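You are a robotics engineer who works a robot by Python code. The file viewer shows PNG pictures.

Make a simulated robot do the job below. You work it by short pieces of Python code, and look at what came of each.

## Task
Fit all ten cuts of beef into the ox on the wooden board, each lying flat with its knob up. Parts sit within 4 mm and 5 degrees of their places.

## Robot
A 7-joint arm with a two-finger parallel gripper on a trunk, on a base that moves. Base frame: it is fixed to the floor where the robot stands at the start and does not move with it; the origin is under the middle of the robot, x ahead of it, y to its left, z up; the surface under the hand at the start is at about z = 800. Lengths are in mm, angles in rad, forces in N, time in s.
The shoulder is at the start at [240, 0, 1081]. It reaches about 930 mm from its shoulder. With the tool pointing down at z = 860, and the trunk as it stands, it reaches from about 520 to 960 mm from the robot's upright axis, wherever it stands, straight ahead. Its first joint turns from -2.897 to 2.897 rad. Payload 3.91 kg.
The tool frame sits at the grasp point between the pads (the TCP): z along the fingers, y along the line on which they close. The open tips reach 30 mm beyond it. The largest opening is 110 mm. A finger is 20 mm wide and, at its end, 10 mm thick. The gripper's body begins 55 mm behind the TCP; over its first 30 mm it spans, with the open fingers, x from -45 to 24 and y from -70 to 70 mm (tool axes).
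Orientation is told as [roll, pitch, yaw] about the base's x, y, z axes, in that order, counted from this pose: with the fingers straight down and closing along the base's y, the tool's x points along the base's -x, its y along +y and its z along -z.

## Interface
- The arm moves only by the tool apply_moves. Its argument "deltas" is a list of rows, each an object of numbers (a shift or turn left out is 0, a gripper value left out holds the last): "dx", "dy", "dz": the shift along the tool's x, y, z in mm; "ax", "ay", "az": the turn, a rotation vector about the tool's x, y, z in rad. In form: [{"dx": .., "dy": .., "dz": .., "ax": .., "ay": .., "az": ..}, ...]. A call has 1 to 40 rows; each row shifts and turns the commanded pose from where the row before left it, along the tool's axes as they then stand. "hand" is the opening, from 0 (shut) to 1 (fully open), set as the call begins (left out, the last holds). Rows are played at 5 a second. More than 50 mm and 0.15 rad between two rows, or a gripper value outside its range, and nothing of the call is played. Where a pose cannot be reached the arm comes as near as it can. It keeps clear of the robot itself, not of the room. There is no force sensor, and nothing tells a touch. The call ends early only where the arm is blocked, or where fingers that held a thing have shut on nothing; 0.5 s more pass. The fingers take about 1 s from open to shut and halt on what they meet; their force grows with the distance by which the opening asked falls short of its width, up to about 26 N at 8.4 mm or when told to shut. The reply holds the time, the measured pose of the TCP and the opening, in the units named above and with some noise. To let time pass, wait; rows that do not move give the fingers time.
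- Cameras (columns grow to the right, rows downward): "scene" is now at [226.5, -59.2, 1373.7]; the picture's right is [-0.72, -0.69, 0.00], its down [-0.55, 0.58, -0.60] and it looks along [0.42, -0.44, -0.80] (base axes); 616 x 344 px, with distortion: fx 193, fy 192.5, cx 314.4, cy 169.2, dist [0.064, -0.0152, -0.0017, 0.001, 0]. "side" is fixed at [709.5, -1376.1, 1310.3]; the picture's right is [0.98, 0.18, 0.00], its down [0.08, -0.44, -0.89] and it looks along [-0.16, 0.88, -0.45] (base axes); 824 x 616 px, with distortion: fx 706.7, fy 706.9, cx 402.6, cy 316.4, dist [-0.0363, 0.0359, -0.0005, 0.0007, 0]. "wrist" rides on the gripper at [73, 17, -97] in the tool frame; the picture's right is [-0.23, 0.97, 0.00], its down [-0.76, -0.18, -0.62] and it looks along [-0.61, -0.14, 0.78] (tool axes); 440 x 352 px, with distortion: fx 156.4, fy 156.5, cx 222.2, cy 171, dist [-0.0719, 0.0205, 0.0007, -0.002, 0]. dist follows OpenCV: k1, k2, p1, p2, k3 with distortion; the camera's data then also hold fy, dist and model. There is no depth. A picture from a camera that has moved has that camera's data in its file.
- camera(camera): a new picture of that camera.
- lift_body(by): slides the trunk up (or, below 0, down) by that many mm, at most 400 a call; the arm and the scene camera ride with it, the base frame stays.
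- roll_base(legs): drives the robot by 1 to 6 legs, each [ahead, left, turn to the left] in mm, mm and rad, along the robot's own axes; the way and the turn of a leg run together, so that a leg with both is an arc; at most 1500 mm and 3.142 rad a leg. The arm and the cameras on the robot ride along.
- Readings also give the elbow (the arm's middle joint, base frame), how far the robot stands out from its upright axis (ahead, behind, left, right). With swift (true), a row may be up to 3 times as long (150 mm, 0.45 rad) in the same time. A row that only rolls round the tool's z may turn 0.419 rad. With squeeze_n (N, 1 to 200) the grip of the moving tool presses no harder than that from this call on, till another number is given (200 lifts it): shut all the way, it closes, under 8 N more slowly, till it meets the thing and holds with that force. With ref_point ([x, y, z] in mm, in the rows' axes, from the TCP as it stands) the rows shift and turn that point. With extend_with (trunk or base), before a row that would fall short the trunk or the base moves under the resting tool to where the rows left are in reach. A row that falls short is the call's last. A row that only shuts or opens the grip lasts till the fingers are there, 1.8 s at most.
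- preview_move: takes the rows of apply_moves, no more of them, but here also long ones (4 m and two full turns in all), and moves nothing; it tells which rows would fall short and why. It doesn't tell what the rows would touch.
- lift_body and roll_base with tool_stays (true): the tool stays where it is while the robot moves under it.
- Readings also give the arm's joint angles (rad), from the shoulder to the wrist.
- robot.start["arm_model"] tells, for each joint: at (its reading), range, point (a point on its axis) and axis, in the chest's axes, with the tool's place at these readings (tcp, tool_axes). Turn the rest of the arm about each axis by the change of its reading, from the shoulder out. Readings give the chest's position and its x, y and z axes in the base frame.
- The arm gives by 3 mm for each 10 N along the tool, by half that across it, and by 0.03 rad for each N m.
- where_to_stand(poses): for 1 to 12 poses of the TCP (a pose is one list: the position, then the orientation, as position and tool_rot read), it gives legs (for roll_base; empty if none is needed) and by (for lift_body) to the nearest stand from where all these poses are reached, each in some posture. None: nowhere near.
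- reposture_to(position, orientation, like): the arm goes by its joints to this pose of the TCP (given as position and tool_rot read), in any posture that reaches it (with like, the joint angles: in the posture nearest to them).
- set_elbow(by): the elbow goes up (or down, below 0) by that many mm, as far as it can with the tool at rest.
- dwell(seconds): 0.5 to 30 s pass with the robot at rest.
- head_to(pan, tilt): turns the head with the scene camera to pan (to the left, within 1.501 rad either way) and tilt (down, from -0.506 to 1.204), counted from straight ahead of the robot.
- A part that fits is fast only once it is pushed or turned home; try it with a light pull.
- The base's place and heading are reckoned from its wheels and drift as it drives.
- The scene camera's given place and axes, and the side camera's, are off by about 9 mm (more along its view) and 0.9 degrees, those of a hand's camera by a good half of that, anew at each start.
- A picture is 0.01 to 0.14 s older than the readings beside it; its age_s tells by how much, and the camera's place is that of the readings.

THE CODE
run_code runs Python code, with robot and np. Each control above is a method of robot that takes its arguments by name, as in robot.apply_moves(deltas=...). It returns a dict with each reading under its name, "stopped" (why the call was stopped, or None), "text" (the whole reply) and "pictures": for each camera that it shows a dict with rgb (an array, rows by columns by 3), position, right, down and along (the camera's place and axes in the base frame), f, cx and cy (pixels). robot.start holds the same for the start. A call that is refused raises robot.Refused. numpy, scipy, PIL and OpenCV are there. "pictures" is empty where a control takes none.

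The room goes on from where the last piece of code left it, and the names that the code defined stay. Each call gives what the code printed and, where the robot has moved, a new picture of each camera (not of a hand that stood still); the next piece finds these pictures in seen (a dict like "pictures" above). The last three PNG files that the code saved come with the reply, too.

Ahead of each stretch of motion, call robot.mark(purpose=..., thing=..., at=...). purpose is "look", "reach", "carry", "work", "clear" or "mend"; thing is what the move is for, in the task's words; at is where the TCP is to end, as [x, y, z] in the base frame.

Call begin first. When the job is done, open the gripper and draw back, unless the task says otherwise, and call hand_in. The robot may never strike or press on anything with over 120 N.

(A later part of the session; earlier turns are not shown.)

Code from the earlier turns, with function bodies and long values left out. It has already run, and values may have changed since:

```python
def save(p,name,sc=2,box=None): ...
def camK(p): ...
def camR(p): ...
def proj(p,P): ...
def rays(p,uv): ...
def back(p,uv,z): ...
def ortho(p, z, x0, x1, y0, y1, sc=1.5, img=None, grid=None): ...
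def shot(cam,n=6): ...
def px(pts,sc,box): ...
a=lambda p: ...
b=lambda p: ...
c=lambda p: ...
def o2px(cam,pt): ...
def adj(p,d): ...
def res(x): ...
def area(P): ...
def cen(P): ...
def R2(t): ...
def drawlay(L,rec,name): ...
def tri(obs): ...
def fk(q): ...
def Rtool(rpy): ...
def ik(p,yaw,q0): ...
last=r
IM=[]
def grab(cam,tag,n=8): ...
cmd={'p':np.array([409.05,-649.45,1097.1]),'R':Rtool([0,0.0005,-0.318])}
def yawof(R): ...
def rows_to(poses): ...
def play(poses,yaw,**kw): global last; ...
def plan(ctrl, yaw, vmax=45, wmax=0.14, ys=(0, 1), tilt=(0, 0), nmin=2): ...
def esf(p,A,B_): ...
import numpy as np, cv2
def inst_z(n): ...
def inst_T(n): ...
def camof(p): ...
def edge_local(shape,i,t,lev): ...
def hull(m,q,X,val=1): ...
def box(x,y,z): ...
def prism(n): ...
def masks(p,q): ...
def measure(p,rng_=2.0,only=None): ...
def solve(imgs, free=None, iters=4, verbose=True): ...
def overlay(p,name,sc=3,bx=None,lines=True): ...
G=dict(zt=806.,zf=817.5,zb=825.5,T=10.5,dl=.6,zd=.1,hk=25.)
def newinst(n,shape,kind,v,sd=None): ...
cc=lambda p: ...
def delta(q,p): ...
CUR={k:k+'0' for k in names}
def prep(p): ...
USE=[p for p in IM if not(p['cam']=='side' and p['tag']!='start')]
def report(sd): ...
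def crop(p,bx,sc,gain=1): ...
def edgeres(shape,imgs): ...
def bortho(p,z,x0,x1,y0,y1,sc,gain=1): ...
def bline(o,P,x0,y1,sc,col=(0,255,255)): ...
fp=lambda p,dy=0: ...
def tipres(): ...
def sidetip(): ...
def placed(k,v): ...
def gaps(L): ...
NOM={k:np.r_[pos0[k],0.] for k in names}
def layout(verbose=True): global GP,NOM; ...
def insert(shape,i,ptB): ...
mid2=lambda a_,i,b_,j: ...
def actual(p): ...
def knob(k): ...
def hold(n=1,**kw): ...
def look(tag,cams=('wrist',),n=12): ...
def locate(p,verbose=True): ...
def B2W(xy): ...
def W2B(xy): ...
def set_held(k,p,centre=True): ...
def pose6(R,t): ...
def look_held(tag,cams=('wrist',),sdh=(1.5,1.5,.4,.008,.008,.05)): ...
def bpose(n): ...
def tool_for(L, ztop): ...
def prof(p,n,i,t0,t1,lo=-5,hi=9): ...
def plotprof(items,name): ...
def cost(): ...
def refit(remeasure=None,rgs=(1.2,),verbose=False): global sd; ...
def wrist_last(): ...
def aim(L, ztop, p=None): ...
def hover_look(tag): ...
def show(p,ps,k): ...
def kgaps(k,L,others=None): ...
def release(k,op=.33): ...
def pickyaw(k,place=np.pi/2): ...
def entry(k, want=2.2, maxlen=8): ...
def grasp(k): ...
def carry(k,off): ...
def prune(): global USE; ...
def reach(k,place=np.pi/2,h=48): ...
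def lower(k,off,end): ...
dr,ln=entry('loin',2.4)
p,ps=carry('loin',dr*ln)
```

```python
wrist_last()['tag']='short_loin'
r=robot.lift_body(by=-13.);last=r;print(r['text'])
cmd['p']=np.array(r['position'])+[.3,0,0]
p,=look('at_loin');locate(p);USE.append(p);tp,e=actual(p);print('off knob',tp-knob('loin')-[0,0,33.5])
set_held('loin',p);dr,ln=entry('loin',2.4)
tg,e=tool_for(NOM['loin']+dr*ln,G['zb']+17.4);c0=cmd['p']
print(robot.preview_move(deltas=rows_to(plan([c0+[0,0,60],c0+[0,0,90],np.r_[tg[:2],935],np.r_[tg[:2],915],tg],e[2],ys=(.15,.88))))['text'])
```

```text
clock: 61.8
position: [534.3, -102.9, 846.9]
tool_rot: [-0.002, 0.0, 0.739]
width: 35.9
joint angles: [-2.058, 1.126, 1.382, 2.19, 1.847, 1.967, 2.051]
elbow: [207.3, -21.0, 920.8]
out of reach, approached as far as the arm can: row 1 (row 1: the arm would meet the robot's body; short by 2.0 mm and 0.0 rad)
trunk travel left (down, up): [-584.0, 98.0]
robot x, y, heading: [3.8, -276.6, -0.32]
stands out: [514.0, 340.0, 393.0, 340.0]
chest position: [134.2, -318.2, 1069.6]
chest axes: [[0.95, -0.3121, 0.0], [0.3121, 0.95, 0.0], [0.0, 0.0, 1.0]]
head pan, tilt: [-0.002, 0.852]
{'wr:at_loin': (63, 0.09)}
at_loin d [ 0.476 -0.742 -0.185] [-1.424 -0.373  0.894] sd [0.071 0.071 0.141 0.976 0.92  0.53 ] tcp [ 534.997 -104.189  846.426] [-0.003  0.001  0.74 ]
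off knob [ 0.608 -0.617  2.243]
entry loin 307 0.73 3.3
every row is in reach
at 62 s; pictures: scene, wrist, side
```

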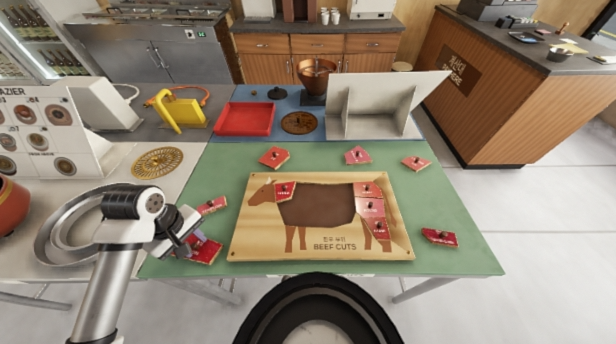

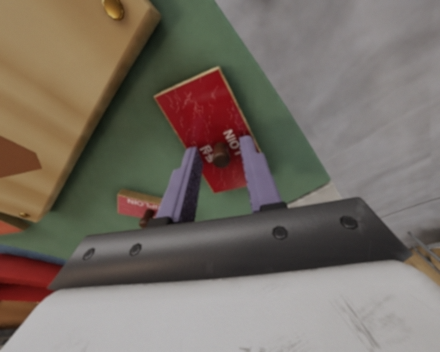

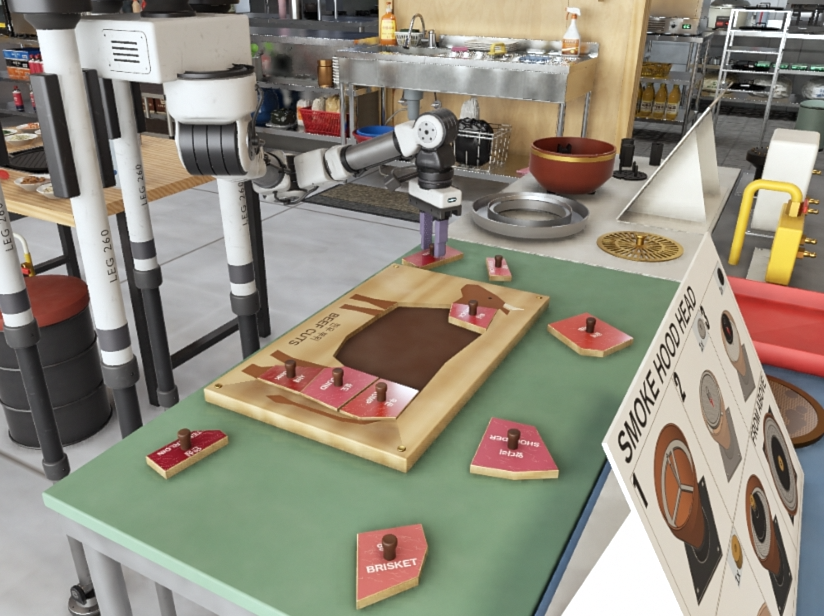

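```python
cmd['p']=np.array([535.2,-103.0,845.5])
r=hold(1,hand=0.);print([l for l in r['text'].split('\n') if 'reach' in l]);assert 11<r['width']<16
p,ps=carry('loin',dr*ln);show(p,ps,'loin');print([l for l in last['text'].split('\n') if 'reach' in l])
```

```text
t 63.7 stop None rows 1 cmd [ 535.2 -103.   845.5] 0.7371 meas [534.4, -102.8, 846.9] [-0.002, 0.0, 0.739] w 13.7 
  q [-2.058, 1.127, 1.382, 2.19, 1.847, 1.967, 2.051] elbow [207.3, -21.0, 920.8] chest [134.3, -318.2, 1069.5]
[]
t 66.5 stop None rows 12 cmd [ 610.343 -457.88   872.505] 1.0013 meas [612.2, -457.9, 874.8] [-0.001, 0.002, 1.002] w 13.7 
  q [-1.127, 1.637, 1.58, 2.173, 1.52, 1.524, 0.778] elbow [500.1, -114.4, 1094.4] chest [134.3, -318.2, 1070.0]
{'wr:hov_loin': (138, 0.11)}
hov_loin tcp [ 611.158 -457.648  874.11 ] [-0.001  0.     1.003] d [-0.93   0.269 -0.13 ]
  in hand [ 0.657  0.159 35.37 ] change [ 0.336  0.218 -0.371] [ 5.413 -2.529  1.795] sd [0.077 0.11  0.294 5.65  7.301 2.062] n 38
wrist only [ 0.504 -2.339  0.   ] 19.57548523040441 [ 0.    -0.005]
{'wr:hov_loin': (138, 0.12), 'si:hov_loin': (22, 0.24)}
with side  [ 0.623 -2.184  0.   ] 19.386086473220985 [ 0.003 -0.007] sd [0.112 0.195 0.217 0.005 0.005 0.002]
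paint gaps wall, piece [1.07  2.957] rms 0.21736163751389093
hover [ 0.724 -2.164  0.   ] want [ 1.968 -2.612  0.   ] [(('rib', 2), [1.42, -0.31]), (('shoulder', 3), [0.86, 0.89]), (('chuck', 1), [4.38, 4.76]), (('recess', 3), [3.1, 3.05]), (('strip', 0), [2.39, 1.86]), (('tender', 2), [1.47, 2.1])]
at place [(('rib', 2), [3.6, 1.87]), (('shoulder', 3), [3.05, 3.08]), (('chuck', 1), [3.27, 3.66]), (('recess', 3), [1.02, 0.98]), (('strip', 0), [3.42, 2.86]), (('tender', 2), [2.4, 3.04])]
[]
at 67 s; pictures: scene, wrist, side, a.png, b.png
```

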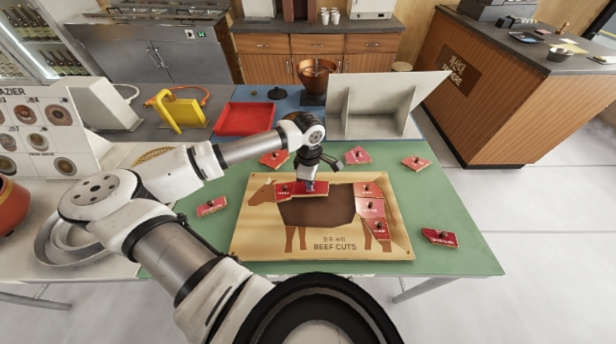

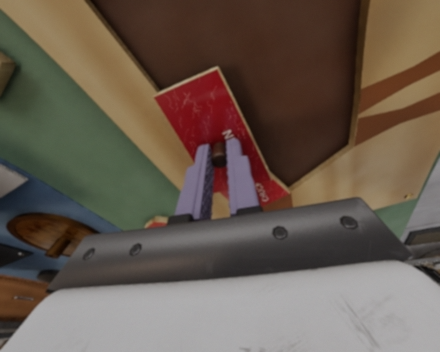

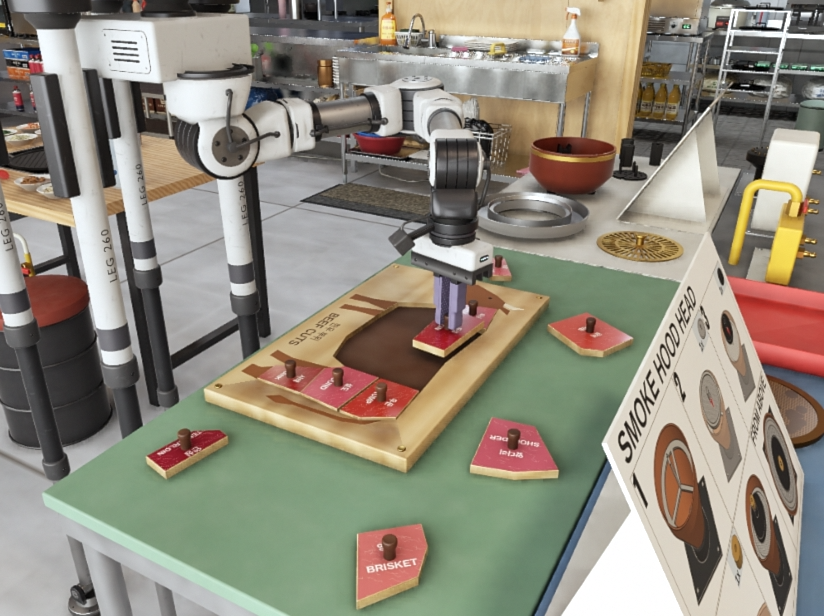

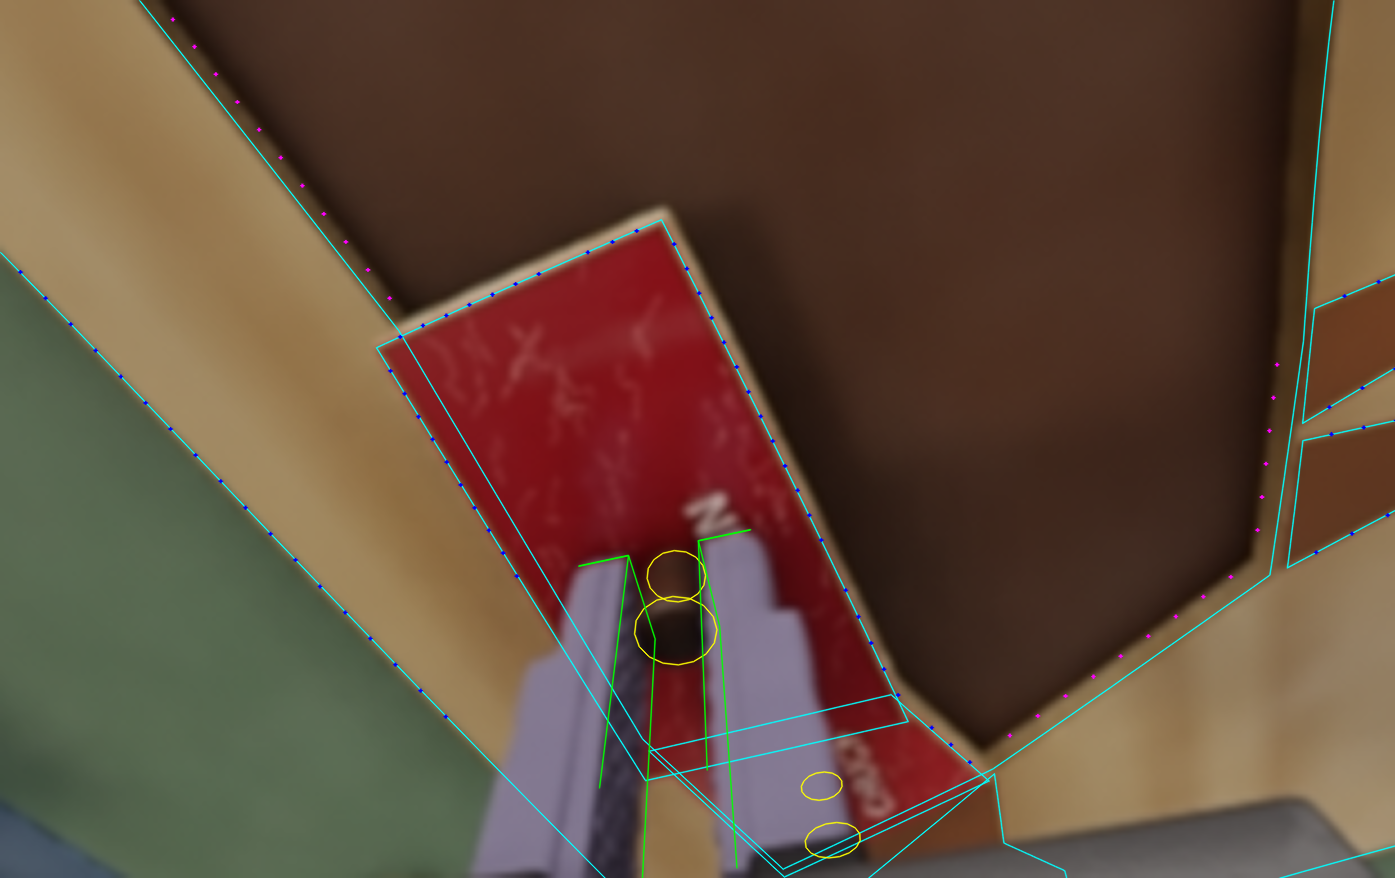

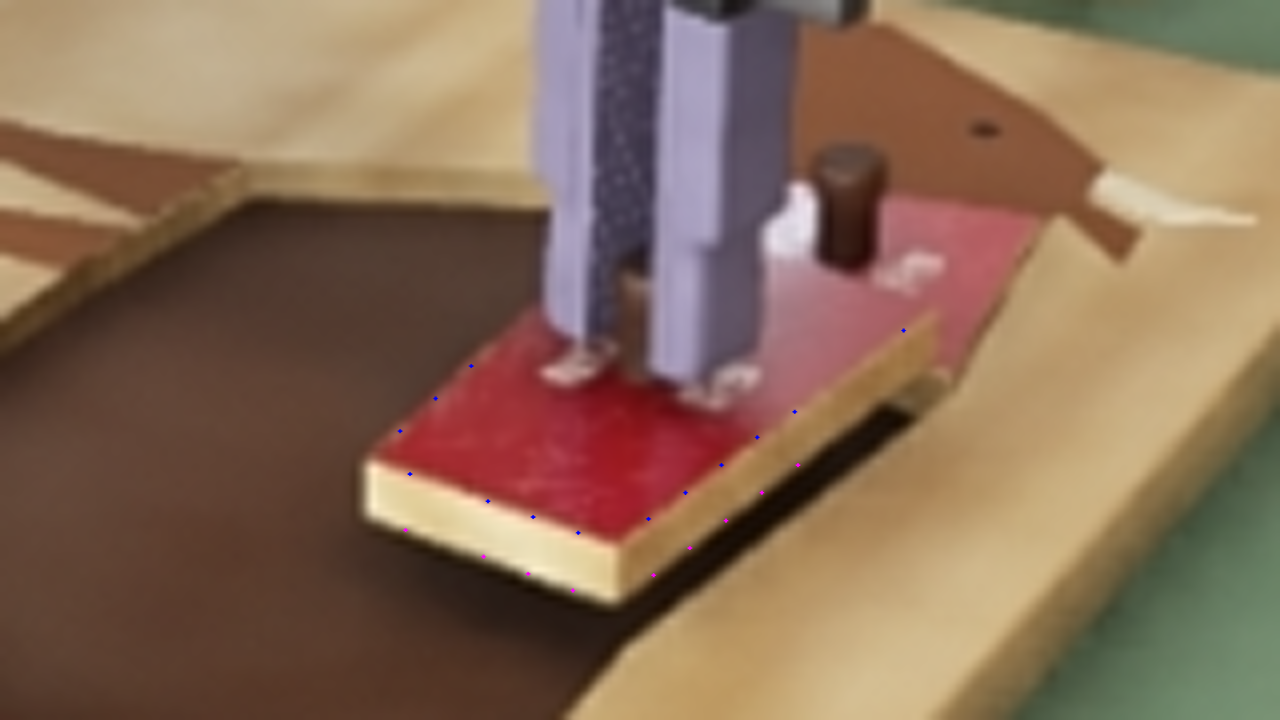

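```python
cmd['p']=cmd['p']+[.9,1.0,1.9]
p,ps=lower('loin',np.array([1.2,-2.3,0]),np.array([-1.3,.4,0]));show(p,ps,'loin')
```

```text
z 858.5136572337192 858.7624536061262
t 68.3 stop None rows 8 cmd [ 614.491 -455.67   858.162] 1.0012 meas [614.6, -456.5, 858.6] [0.001, 0.002, 1.002] w 13.7 
  q [-1.127, 1.62, 1.616, 2.166, 1.553, 1.504, 0.785] elbow [504.4, -110.8, 1086.8] chest [134.2, -318.2, 1070.0]
{'wr:home_loin': (137, 0.08)}
home_loin tcp [ 613.472 -456.618  858.566] [-0.     0.002  1.002] d [-0.791  0.281 -0.024]
  in hand [ 0.252  0.096 35.396] change [-0.141 -0.036 -0.142] [-1.686 -3.044  0.715] sd [0.066 0.097 0.22  4.248 7.186 1.674] n 39
wrist only [-1.157 -0.438 -0.001] 4.063988990436769 [ 0.005 -0.005]
{'wr:home_loin': (137, 0.09), 'si:home_loin': (13, 0.09)}
with side  [-1.147 -0.475 -0.002] 4.185571982303827 [ 0.005 -0.002] sd [0.097 0.188 0.16  0.003 0.005 0.002]
[(('rib', 2), [3.03, 1.44]), (('shoulder', 3), [2.63, 2.74]), (('chuck', 1), [2.15, 2.66]), (('recess', 3), [1.52, 1.68]), (('strip', 0), [4.43, 3.93]), (('tender', 2), [3.49, 4.19])]
at 68 s; pictures: scene, wrist, side, a.png, b.png
```

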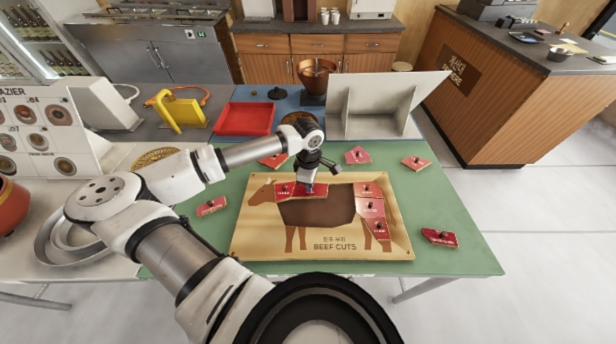

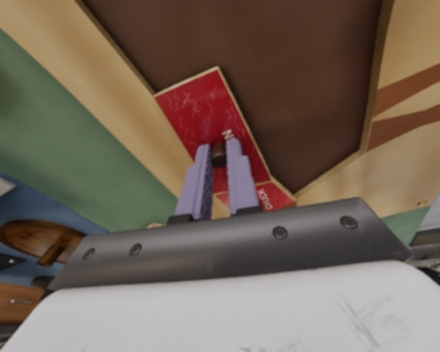

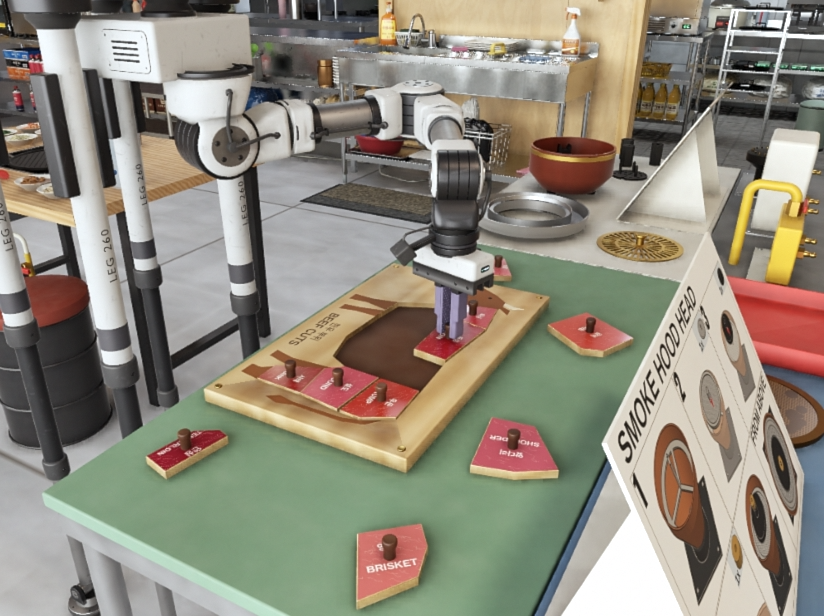

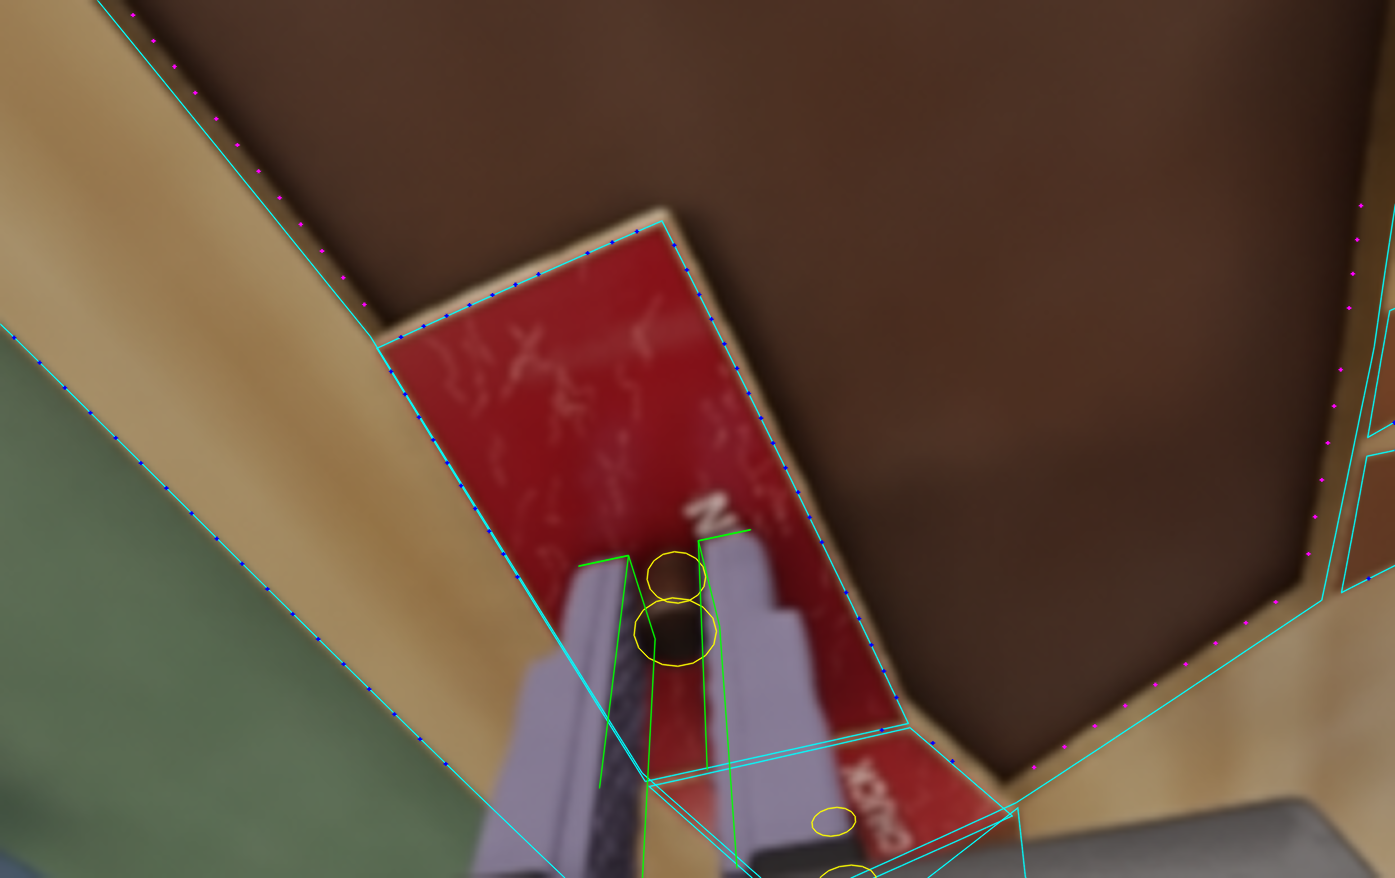

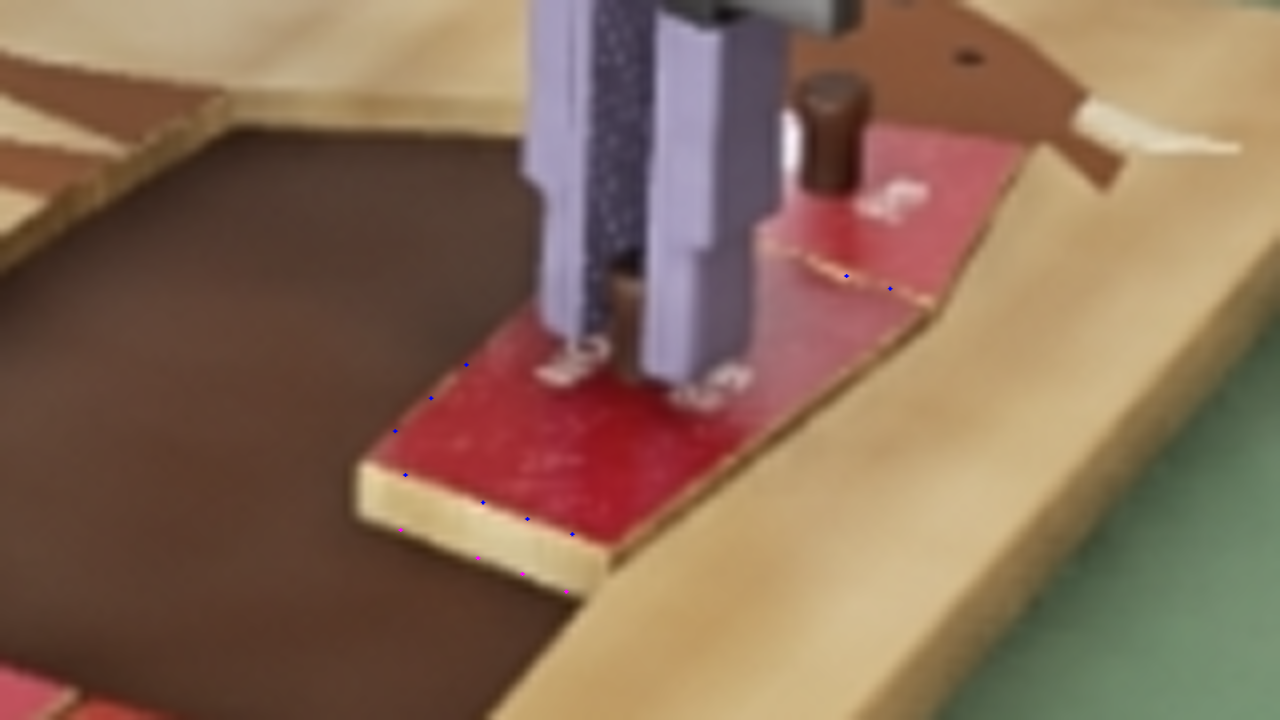

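```python
def nudge(dB,dz=0.,n=1):
    d=np.r_[B2W(dB)-B2W([0,0]),dz];c0=cmd['p'].copy();return play([(c0+d*(i+1)/n,cmd['R'].copy()) for i in range(n)],cmd['yaw'])
nudge([-.1,1.2])
p,ps=release('loin')
p=reach('shoulder',np.radians(100))
grasp('shoulder');dr,ln=entry('shoulder',2.4);p,ps=carry('shoulder',np.array([7,-2.,0]));show(p,ps,'shoulder')
```

```text
t 68.8 stop None rows 1 cmd [ 615.663 -455.944  858.162] 1.0012 meas [615.1, -456.7, 858.6] [0.001, 0.002, 1.002] w 13.7 
  q [-1.126, 1.62, 1.616, 2.164, 1.552, 1.504, 0.787] elbow [504.4, -110.8, 1086.8] chest [134.0, -318.1, 1070.0]
t 69.8 stop None rows 1 cmd [ 615.663 -455.944  858.162] 1.0012 meas [614.3, -458.5, 858.3] [0.001, 0.002, 1.002] w 35.9 
  q [-1.124, 1.62, 1.618, 2.161, 1.553, 1.504, 0.787] elbow [505.4, -113.9, 1086.6] chest [134.3, -318.2, 1069.9]
{'wr:rel_loin': (133, 0.09), 'si:rel_loin': (13, 0.25)}
released loin [-0.952  0.75  -0.002] top over board 3.889319875162755 tilt [0.013 0.012] sd [0.111 0.171 0.169 0.003 0.006 0.002] tcp [ 614.957 -457.604  857.503] [0.001 0.004 1.   ]
[(('rib', 2), [4.24, 2.67]), (('shoulder', 3), [3.85, 3.98]), (('chuck', 1), [2.11, 2.63]), (('recess', 3), [0.27, 0.46]), (('strip', 0), [4.41, 3.9]), (('tender', 2), [3.45, 4.1])]
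t 72.1 stop None rows 9 cmd [ 718.682 -688.135  891.812] 0.0902 meas [718.3, -688.4, 891.3] [0.001, 0.005, 0.089] w 35.9 
  q [-0.41, 1.632, 1.573, 1.4, 1.504, 1.581, 1.745] elbow [589.8, -352.8, 1091.5] chest [134.1, -319.0, 1069.6]
{'wr:pre_shoulder': (110, 0.21)}
pre_shoulder d [-1.255 -1.216  1.501] [-0.887  3.072 -0.715] sd [0.147 0.134 0.1   0.882 1.519 0.488] tcp [ 716.504 -690.092  892.877] [-0.     0.009  0.088]
paint gaps wall, piece [1.243 2.852] rms 0.1952562280509553
t 73.2 stop None rows 3 cmd [ 720.611 -687.758  843.172] 0.0902 meas [718.3, -688.2, 844.4] [-0.002, 0.002, 0.09] w 35.9 
  q [-0.41, 1.573, 1.625, 1.398, 1.555, 1.517, 1.747] elbow [590.9, -352.0, 1068.9] chest [134.1, -318.9, 1069.6]
{'wr:at_shoulder': (86, 0.14)}
at_shoulder d [ 0.153 -0.548  0.081] [ 0.438  3.335 -0.967] sd [0.098 0.13  0.139 1.845 1.639 0.782] tcp [ 718.509 -688.863  843.996] [-0.001  0.006  0.09 ]
off knob [-0.073  0.728 -0.094]
t 75.0 stop None rows 1 cmd [ 720.611 -687.758  843.172] 0.0902 meas [718.3, -688.2, 844.3] [-0.002, 0.002, 0.09] w 14.0 
  q [-0.41, 1.573, 1.625, 1.398, 1.555, 1.517, 1.747] elbow [590.9, -352.0, 1068.9] chest [134.1, -318.9, 1069.6]
entry shoulder 357 0.06 0
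t 78.4 stop None rows 15 cmd [ 551.814 -386.571  870.079] 1.4308 meas [550.0, -388.6, 870.5] [0.002, -0.003, 1.429] w 14.0 
  q [-1.4, 1.644, 1.581, 2.41, 1.531, 1.513, 0.387] elbow [430.6, -49.8, 1097.7] chest [133.1, -318.2, 1071.0]
{'wr:hov_shoulder': (246, 0.18)}
hov_shoulder tcp [ 550.141 -388.294  870.231] [ 0.003 -0.003  1.427] d [ 0.389  0.279 -0.052]
  in hand [ 0.518 -0.05  32.753] change [ 0.556 -0.171 -0.654] [-7.056 -4.848 -4.141] sd [0.112 0.074 0.129 4.247 6.379 2.148] n 59
wrist only [ 8.155 -3.062  0.   ] 18.40479101996891 [0.016 0.009]
{'wr:hov_shoulder': (246, 0.17), 'si:hov_shoulder': (21, 0.16)}
with side  [ 8.16  -3.159 -0.001] 18.428217712633227 [0.011 0.005] sd [0.098 0.078 0.123 0.004 0.004 0.002]
paint gaps wall, piece [1.219 2.842] rms 0.17997215547018822
hover [ 8.062 -3.233 -0.001] want [ 7. -2.  0.] [(('loin', 1), [7.3, 7.32]), (('chuck', 2), [9.26, 8.87]), (('rib', 1), [-5.53, -5.29]), (('recess', 16), [-1.43, -1.12]), (('recess', 0), [7.44, 7.32])]
at place [(('loin', 1), [3.85, 3.91]), (('chuck', 2), [3.57, 3.18]), (('rib', 1), [2.72, 3.06]), (('recess', 16), [0.92, 1.2]), (('recess', 0), [1.44, 1.21])]
at 78 s; pictures: scene, wrist, side, c.png, a.png, b.png
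```

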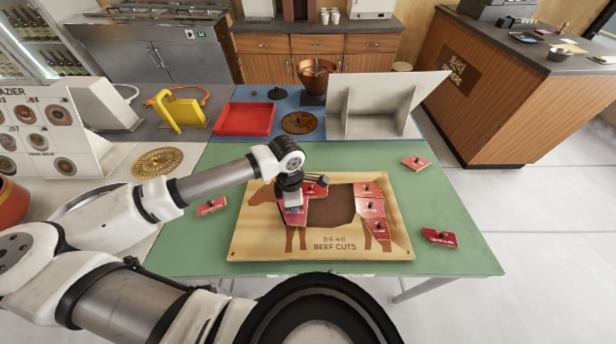

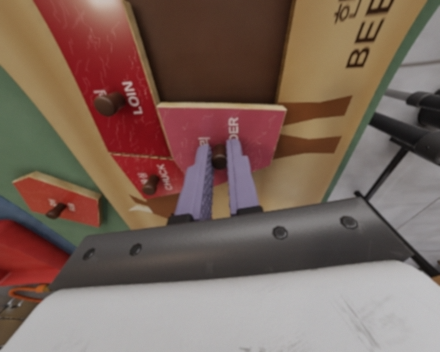

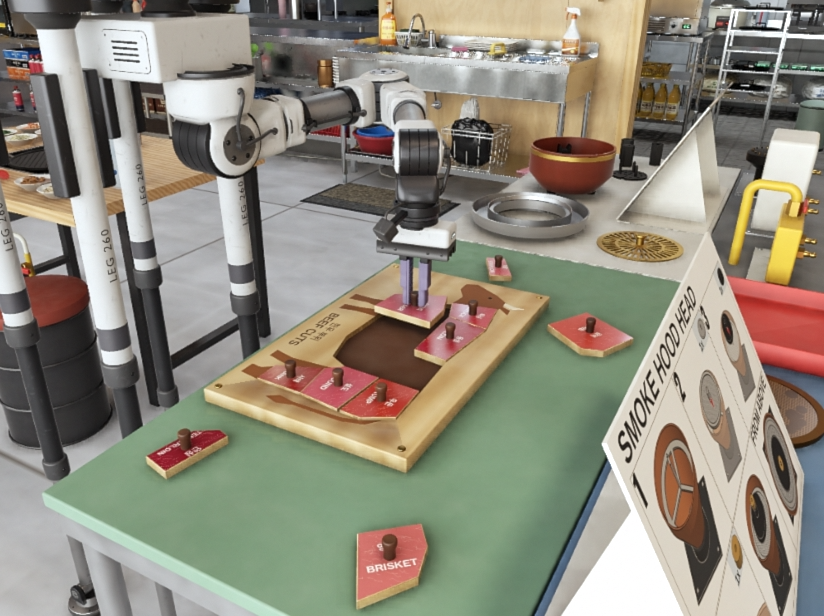

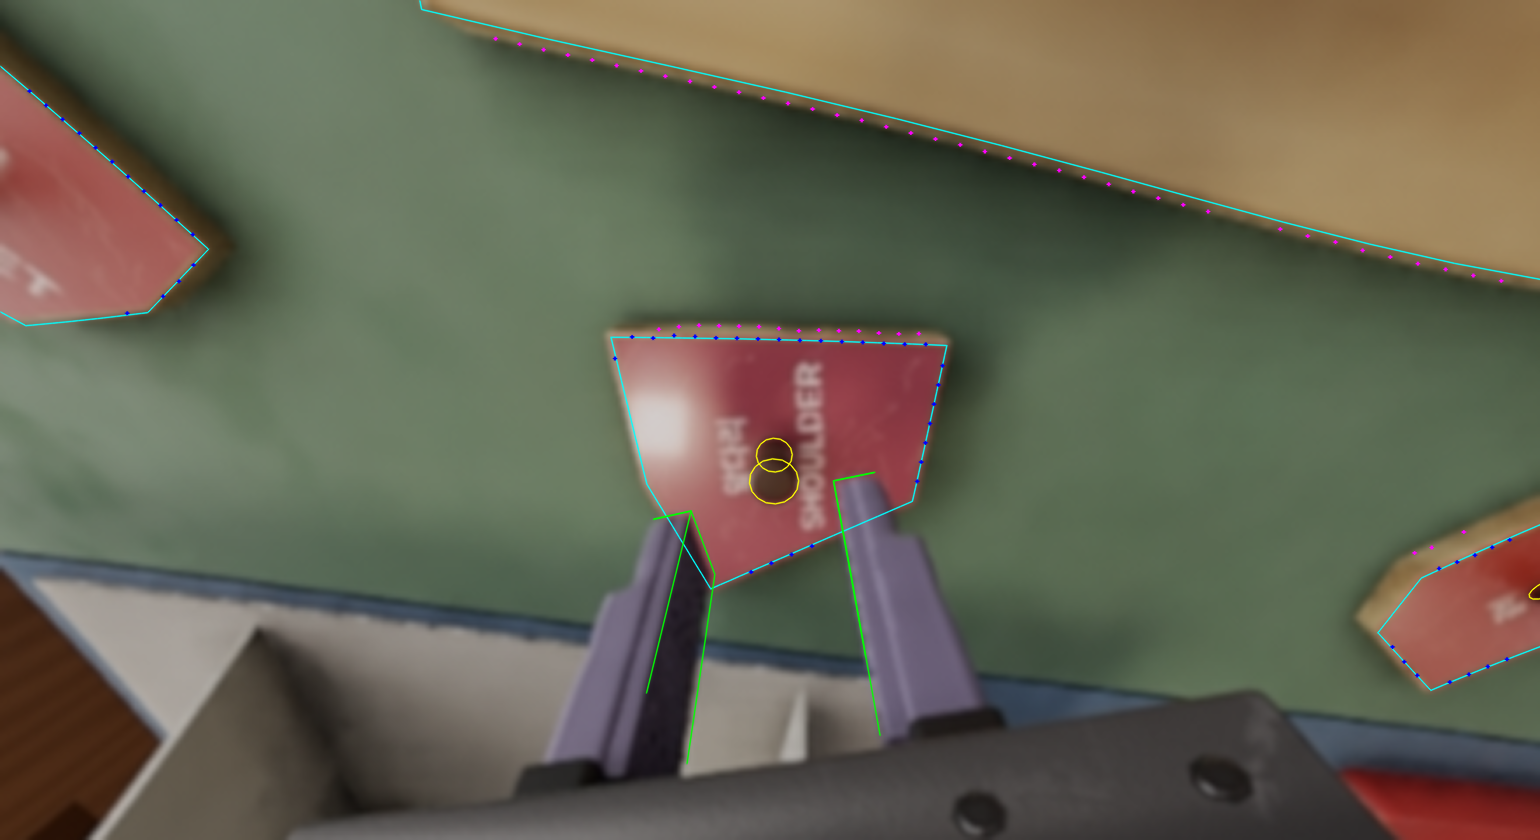

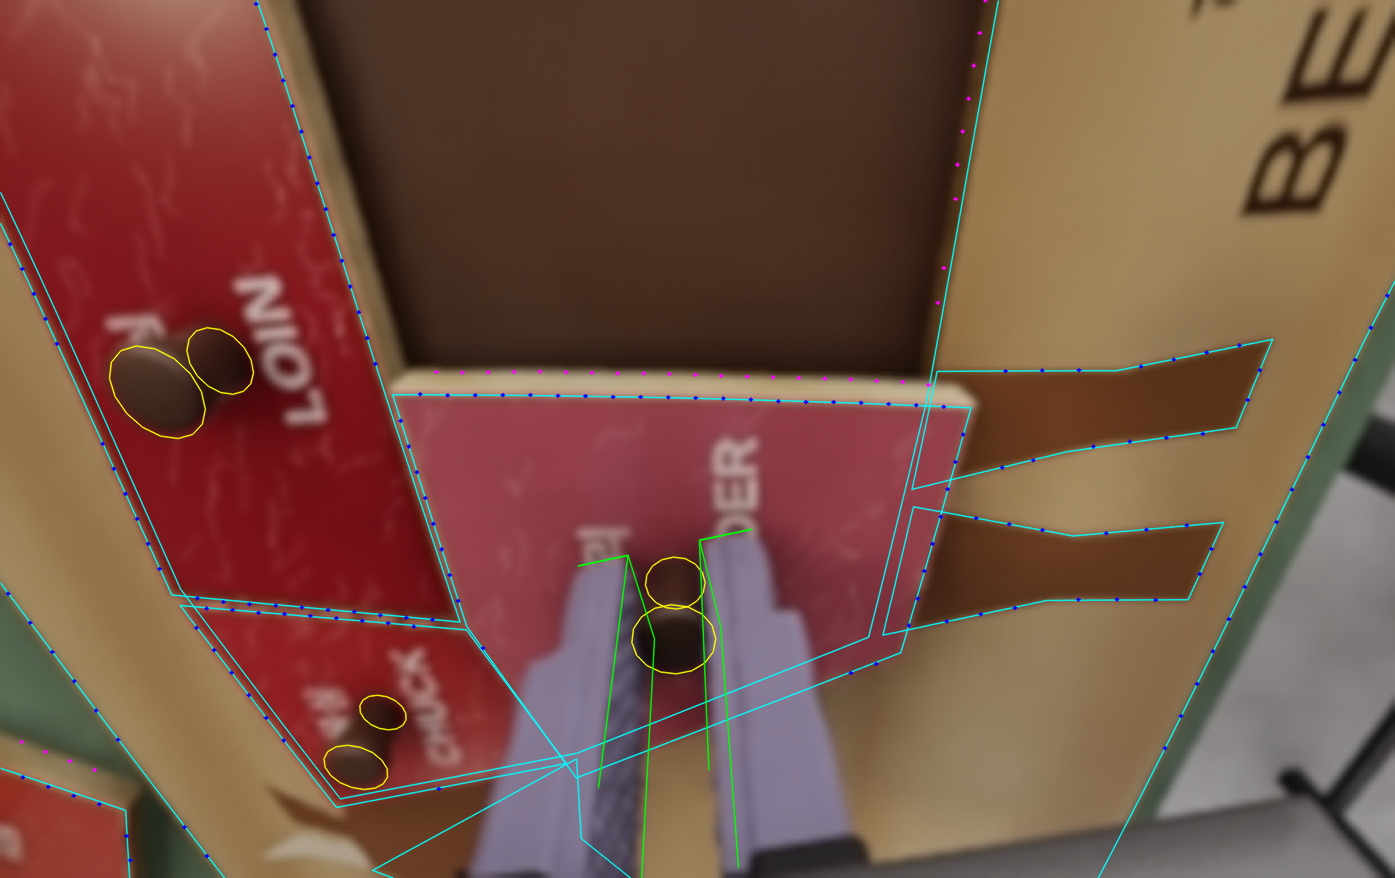

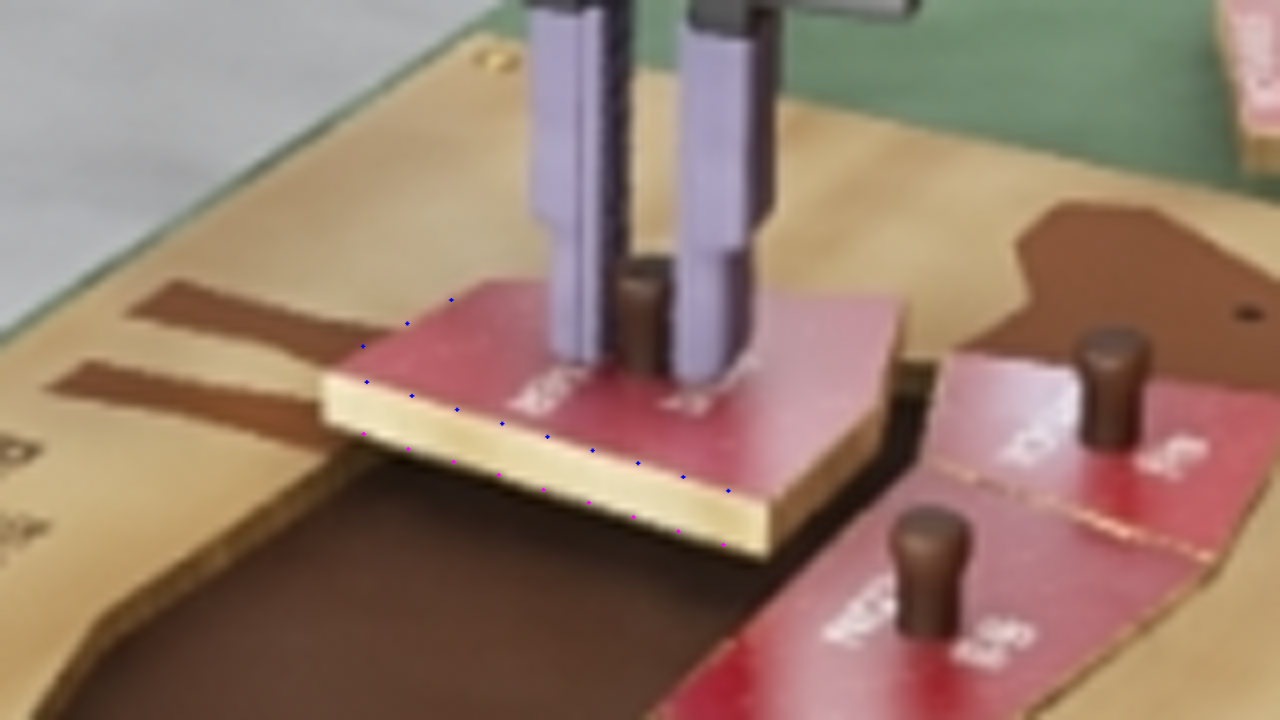

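```python
def rim(k,off,h=1.9,tag='rim_'):
    zg=camof([q for q in IM if q['tag']=='at_'+k][-1])['tcp'][2];tp,e=actual(wrist_last())
    t1,yw=aim(NOM[k]+off,G['zb']+10.3+h);zc=zg+19+h+.5*(cmd['p'][2]-tp[2]);print('z',t1[2],zc);t1[2]=zc;c0=cmd['p'];Rw=Rtool([0,0,yw])
    play([(c0+(t1-c0)*[.4,.4,.6],Rw),(c0+(t1-c0)*[.8,.8,.95],Rw),(t1,Rw)],yw)
    p,ps=hover_look(tag+k);set_held(k,p,False);print(kgaps(k,bpose(CUR[k])));del USE[-2:];return p,ps
p,ps=rim('shoulder',np.array([6.5,1.1,0]));show(p,ps,'shoulder')
```

```text
z 863.8249151963298 864.8475304185698
t 79.5 stop None rows 3 cmd [ 556.264 -386.055  864.848] 1.4319 meas [555.3, -387.4, 863.4] [0.002, -0.003, 1.429] w 14.0 
  q [-1.395, 1.637, 1.6, 2.395, 1.548, 1.506, 0.398] elbow [430.3, -49.2, 1091.8] chest [133.1, -318.2, 1071.0]
{'wr:rim_shoulder': (253, 0.12)}
rim_shoulder tcp [ 555.126 -387.604  863.874] [ 0.002 -0.003  1.427] d [-0.268  0.083  0.467]
  in hand [-0.013  0.105 33.053] change [-0.146  0.036  0.229] [-2.221 -4.217 -0.17 ] sd [0.112 0.078 0.138 4.14  6.533 2.22 ] n 59
wrist only [ 5.764  1.284 -0.001] 11.899587999726691 [0.015 0.006]
{'wr:rim_shoulder': (253, 0.12), 'si:rim_shoulder': (21, 0.13)}
with side  [ 5.8    1.238 -0.002] 11.985862791777208 [0.011 0.005] sd [0.1   0.079 0.129 0.004 0.005 0.002]
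[(('loin', 1), [2.81, 2.79]), (('chuck', 2), [4.29, 3.87]), (('rib', 1), [-2.87, -2.71]), (('recess', 16), [2.72, 3.09]), (('recess', 0), [7.17, 7.11])]
at 79 s; pictures: scene, wrist, side, a.png, b.png
```

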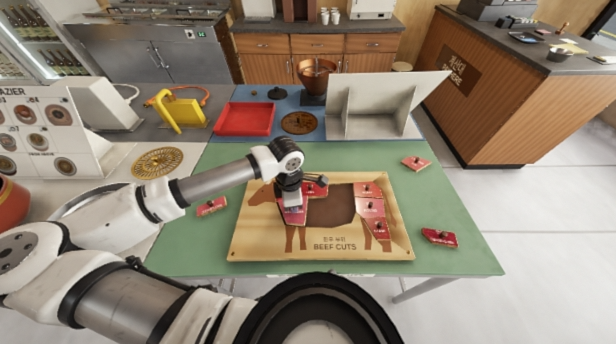

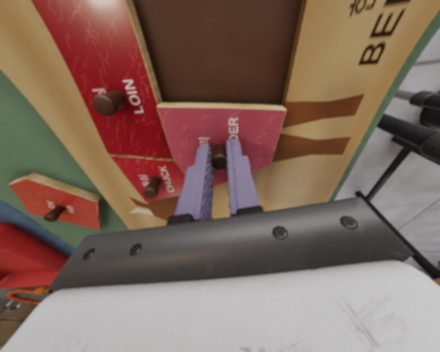

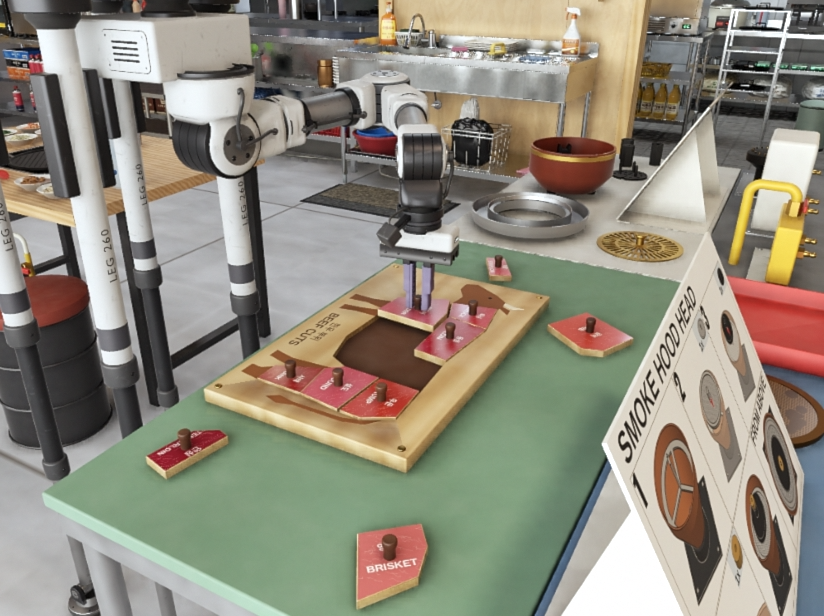

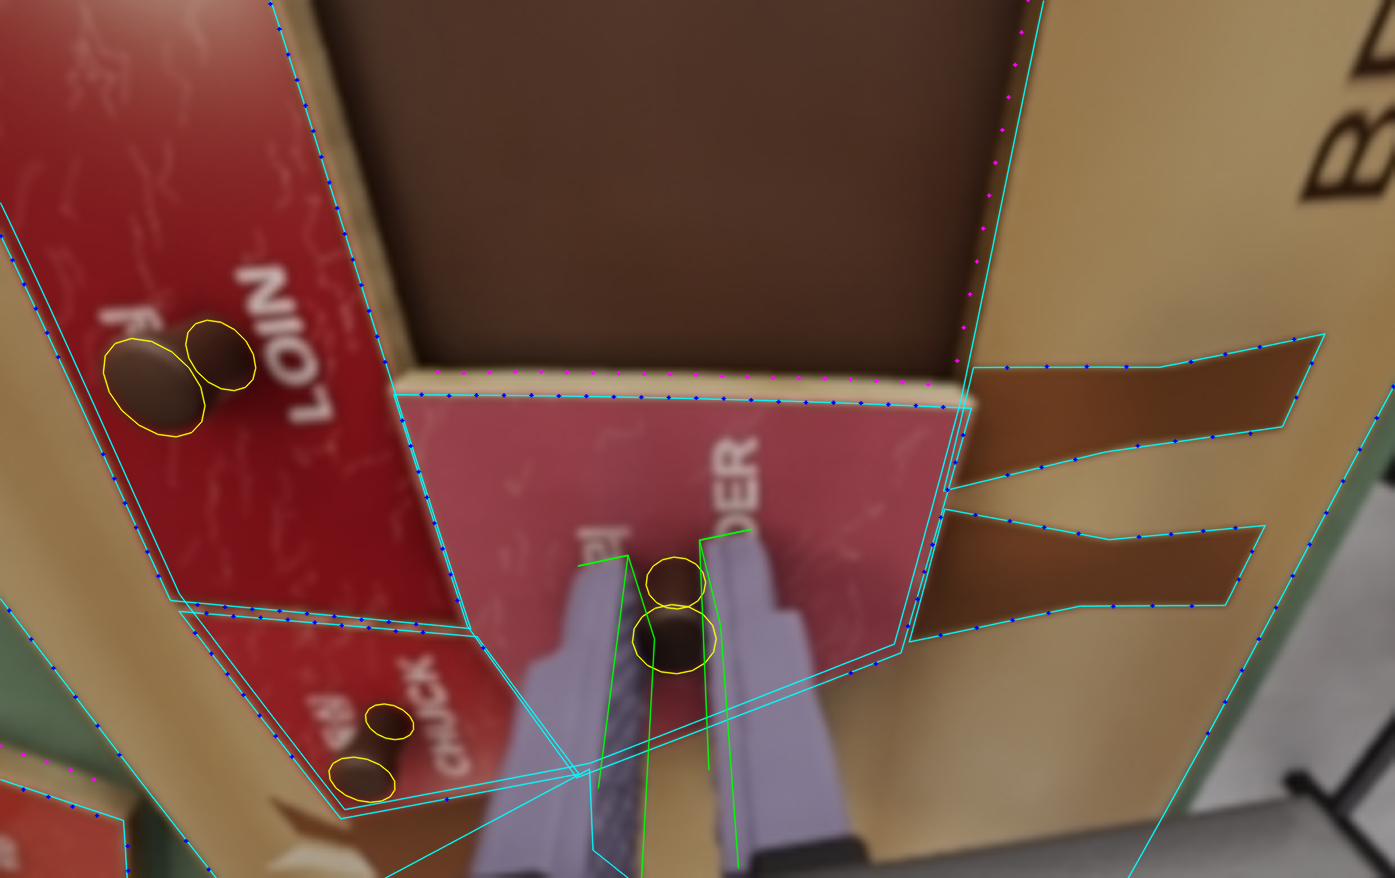

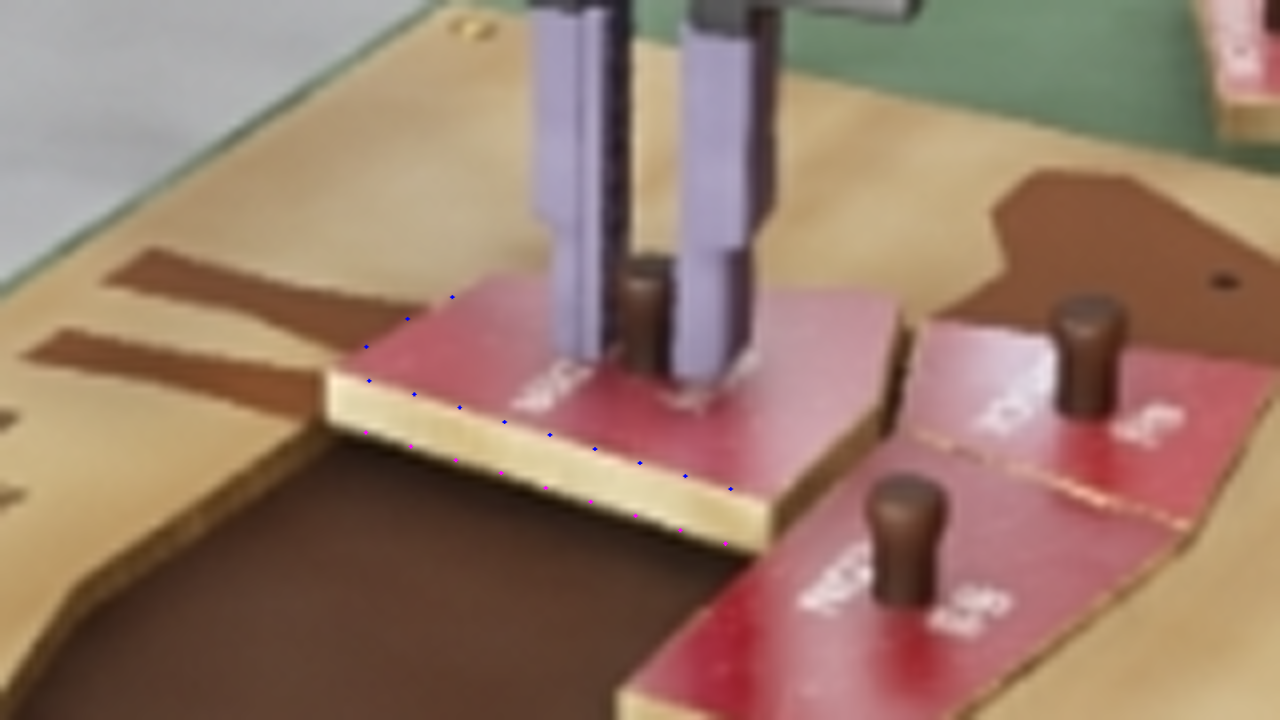

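```python
p,ps=lower('shoulder',np.array([5.6,1.1,0]),np.array([-1.1,.4,0]));show(p,ps,'shoulder')
```

```text
z 856.3613264709463 856.4928558119154
t 81.3 stop None rows 8 cmd [ 557.429 -378.852  855.893] 1.4338 meas [555.8, -380.5, 855.8] [-0.001, -0.003, 1.436] w 14.0 
  q [-1.415, 1.63, 1.623, 2.395, 1.571, 1.494, 0.41] elbow [425.4, -46.3, 1091.5] chest [133.1, -318.3, 1071.0]
{'wr:home_shoulder': (254, 0.12)}
home_shoulder tcp [ 555.965 -380.725  855.89 ] [ 0.002 -0.003  1.435] d [0.027 0.227 0.199]
  in hand [ 0.422 -0.274 32.379] change [ 0.403 -0.429 -0.59 ] [-0.363 11.813  3.037] sd [0.124 0.108 0.193 4.307 7.04  2.575] n 61
wrist only [-0.673  0.442  0.003] 4.587814251542454 [-0.     0.006]
{'wr:home_shoulder': (254, 0.12), 'si:home_shoulder': (19, 0.21)}
with side  [-0.642  0.434  0.003] 4.681402519530479 [-0.002  0.005] sd [0.113 0.096 0.162 0.004 0.006 0.002]
[(('loin', 1), [3.28, 3.48]), (('chuck', 2), [2.93, 2.67]), (('rib', 1), [3.25, 3.87]), (('recess', 16), [1.39, 1.52]), (('recess', 0), [1.12, 0.67])]
at 81 s; pictures: scene, wrist, side, a.png, b.png
```

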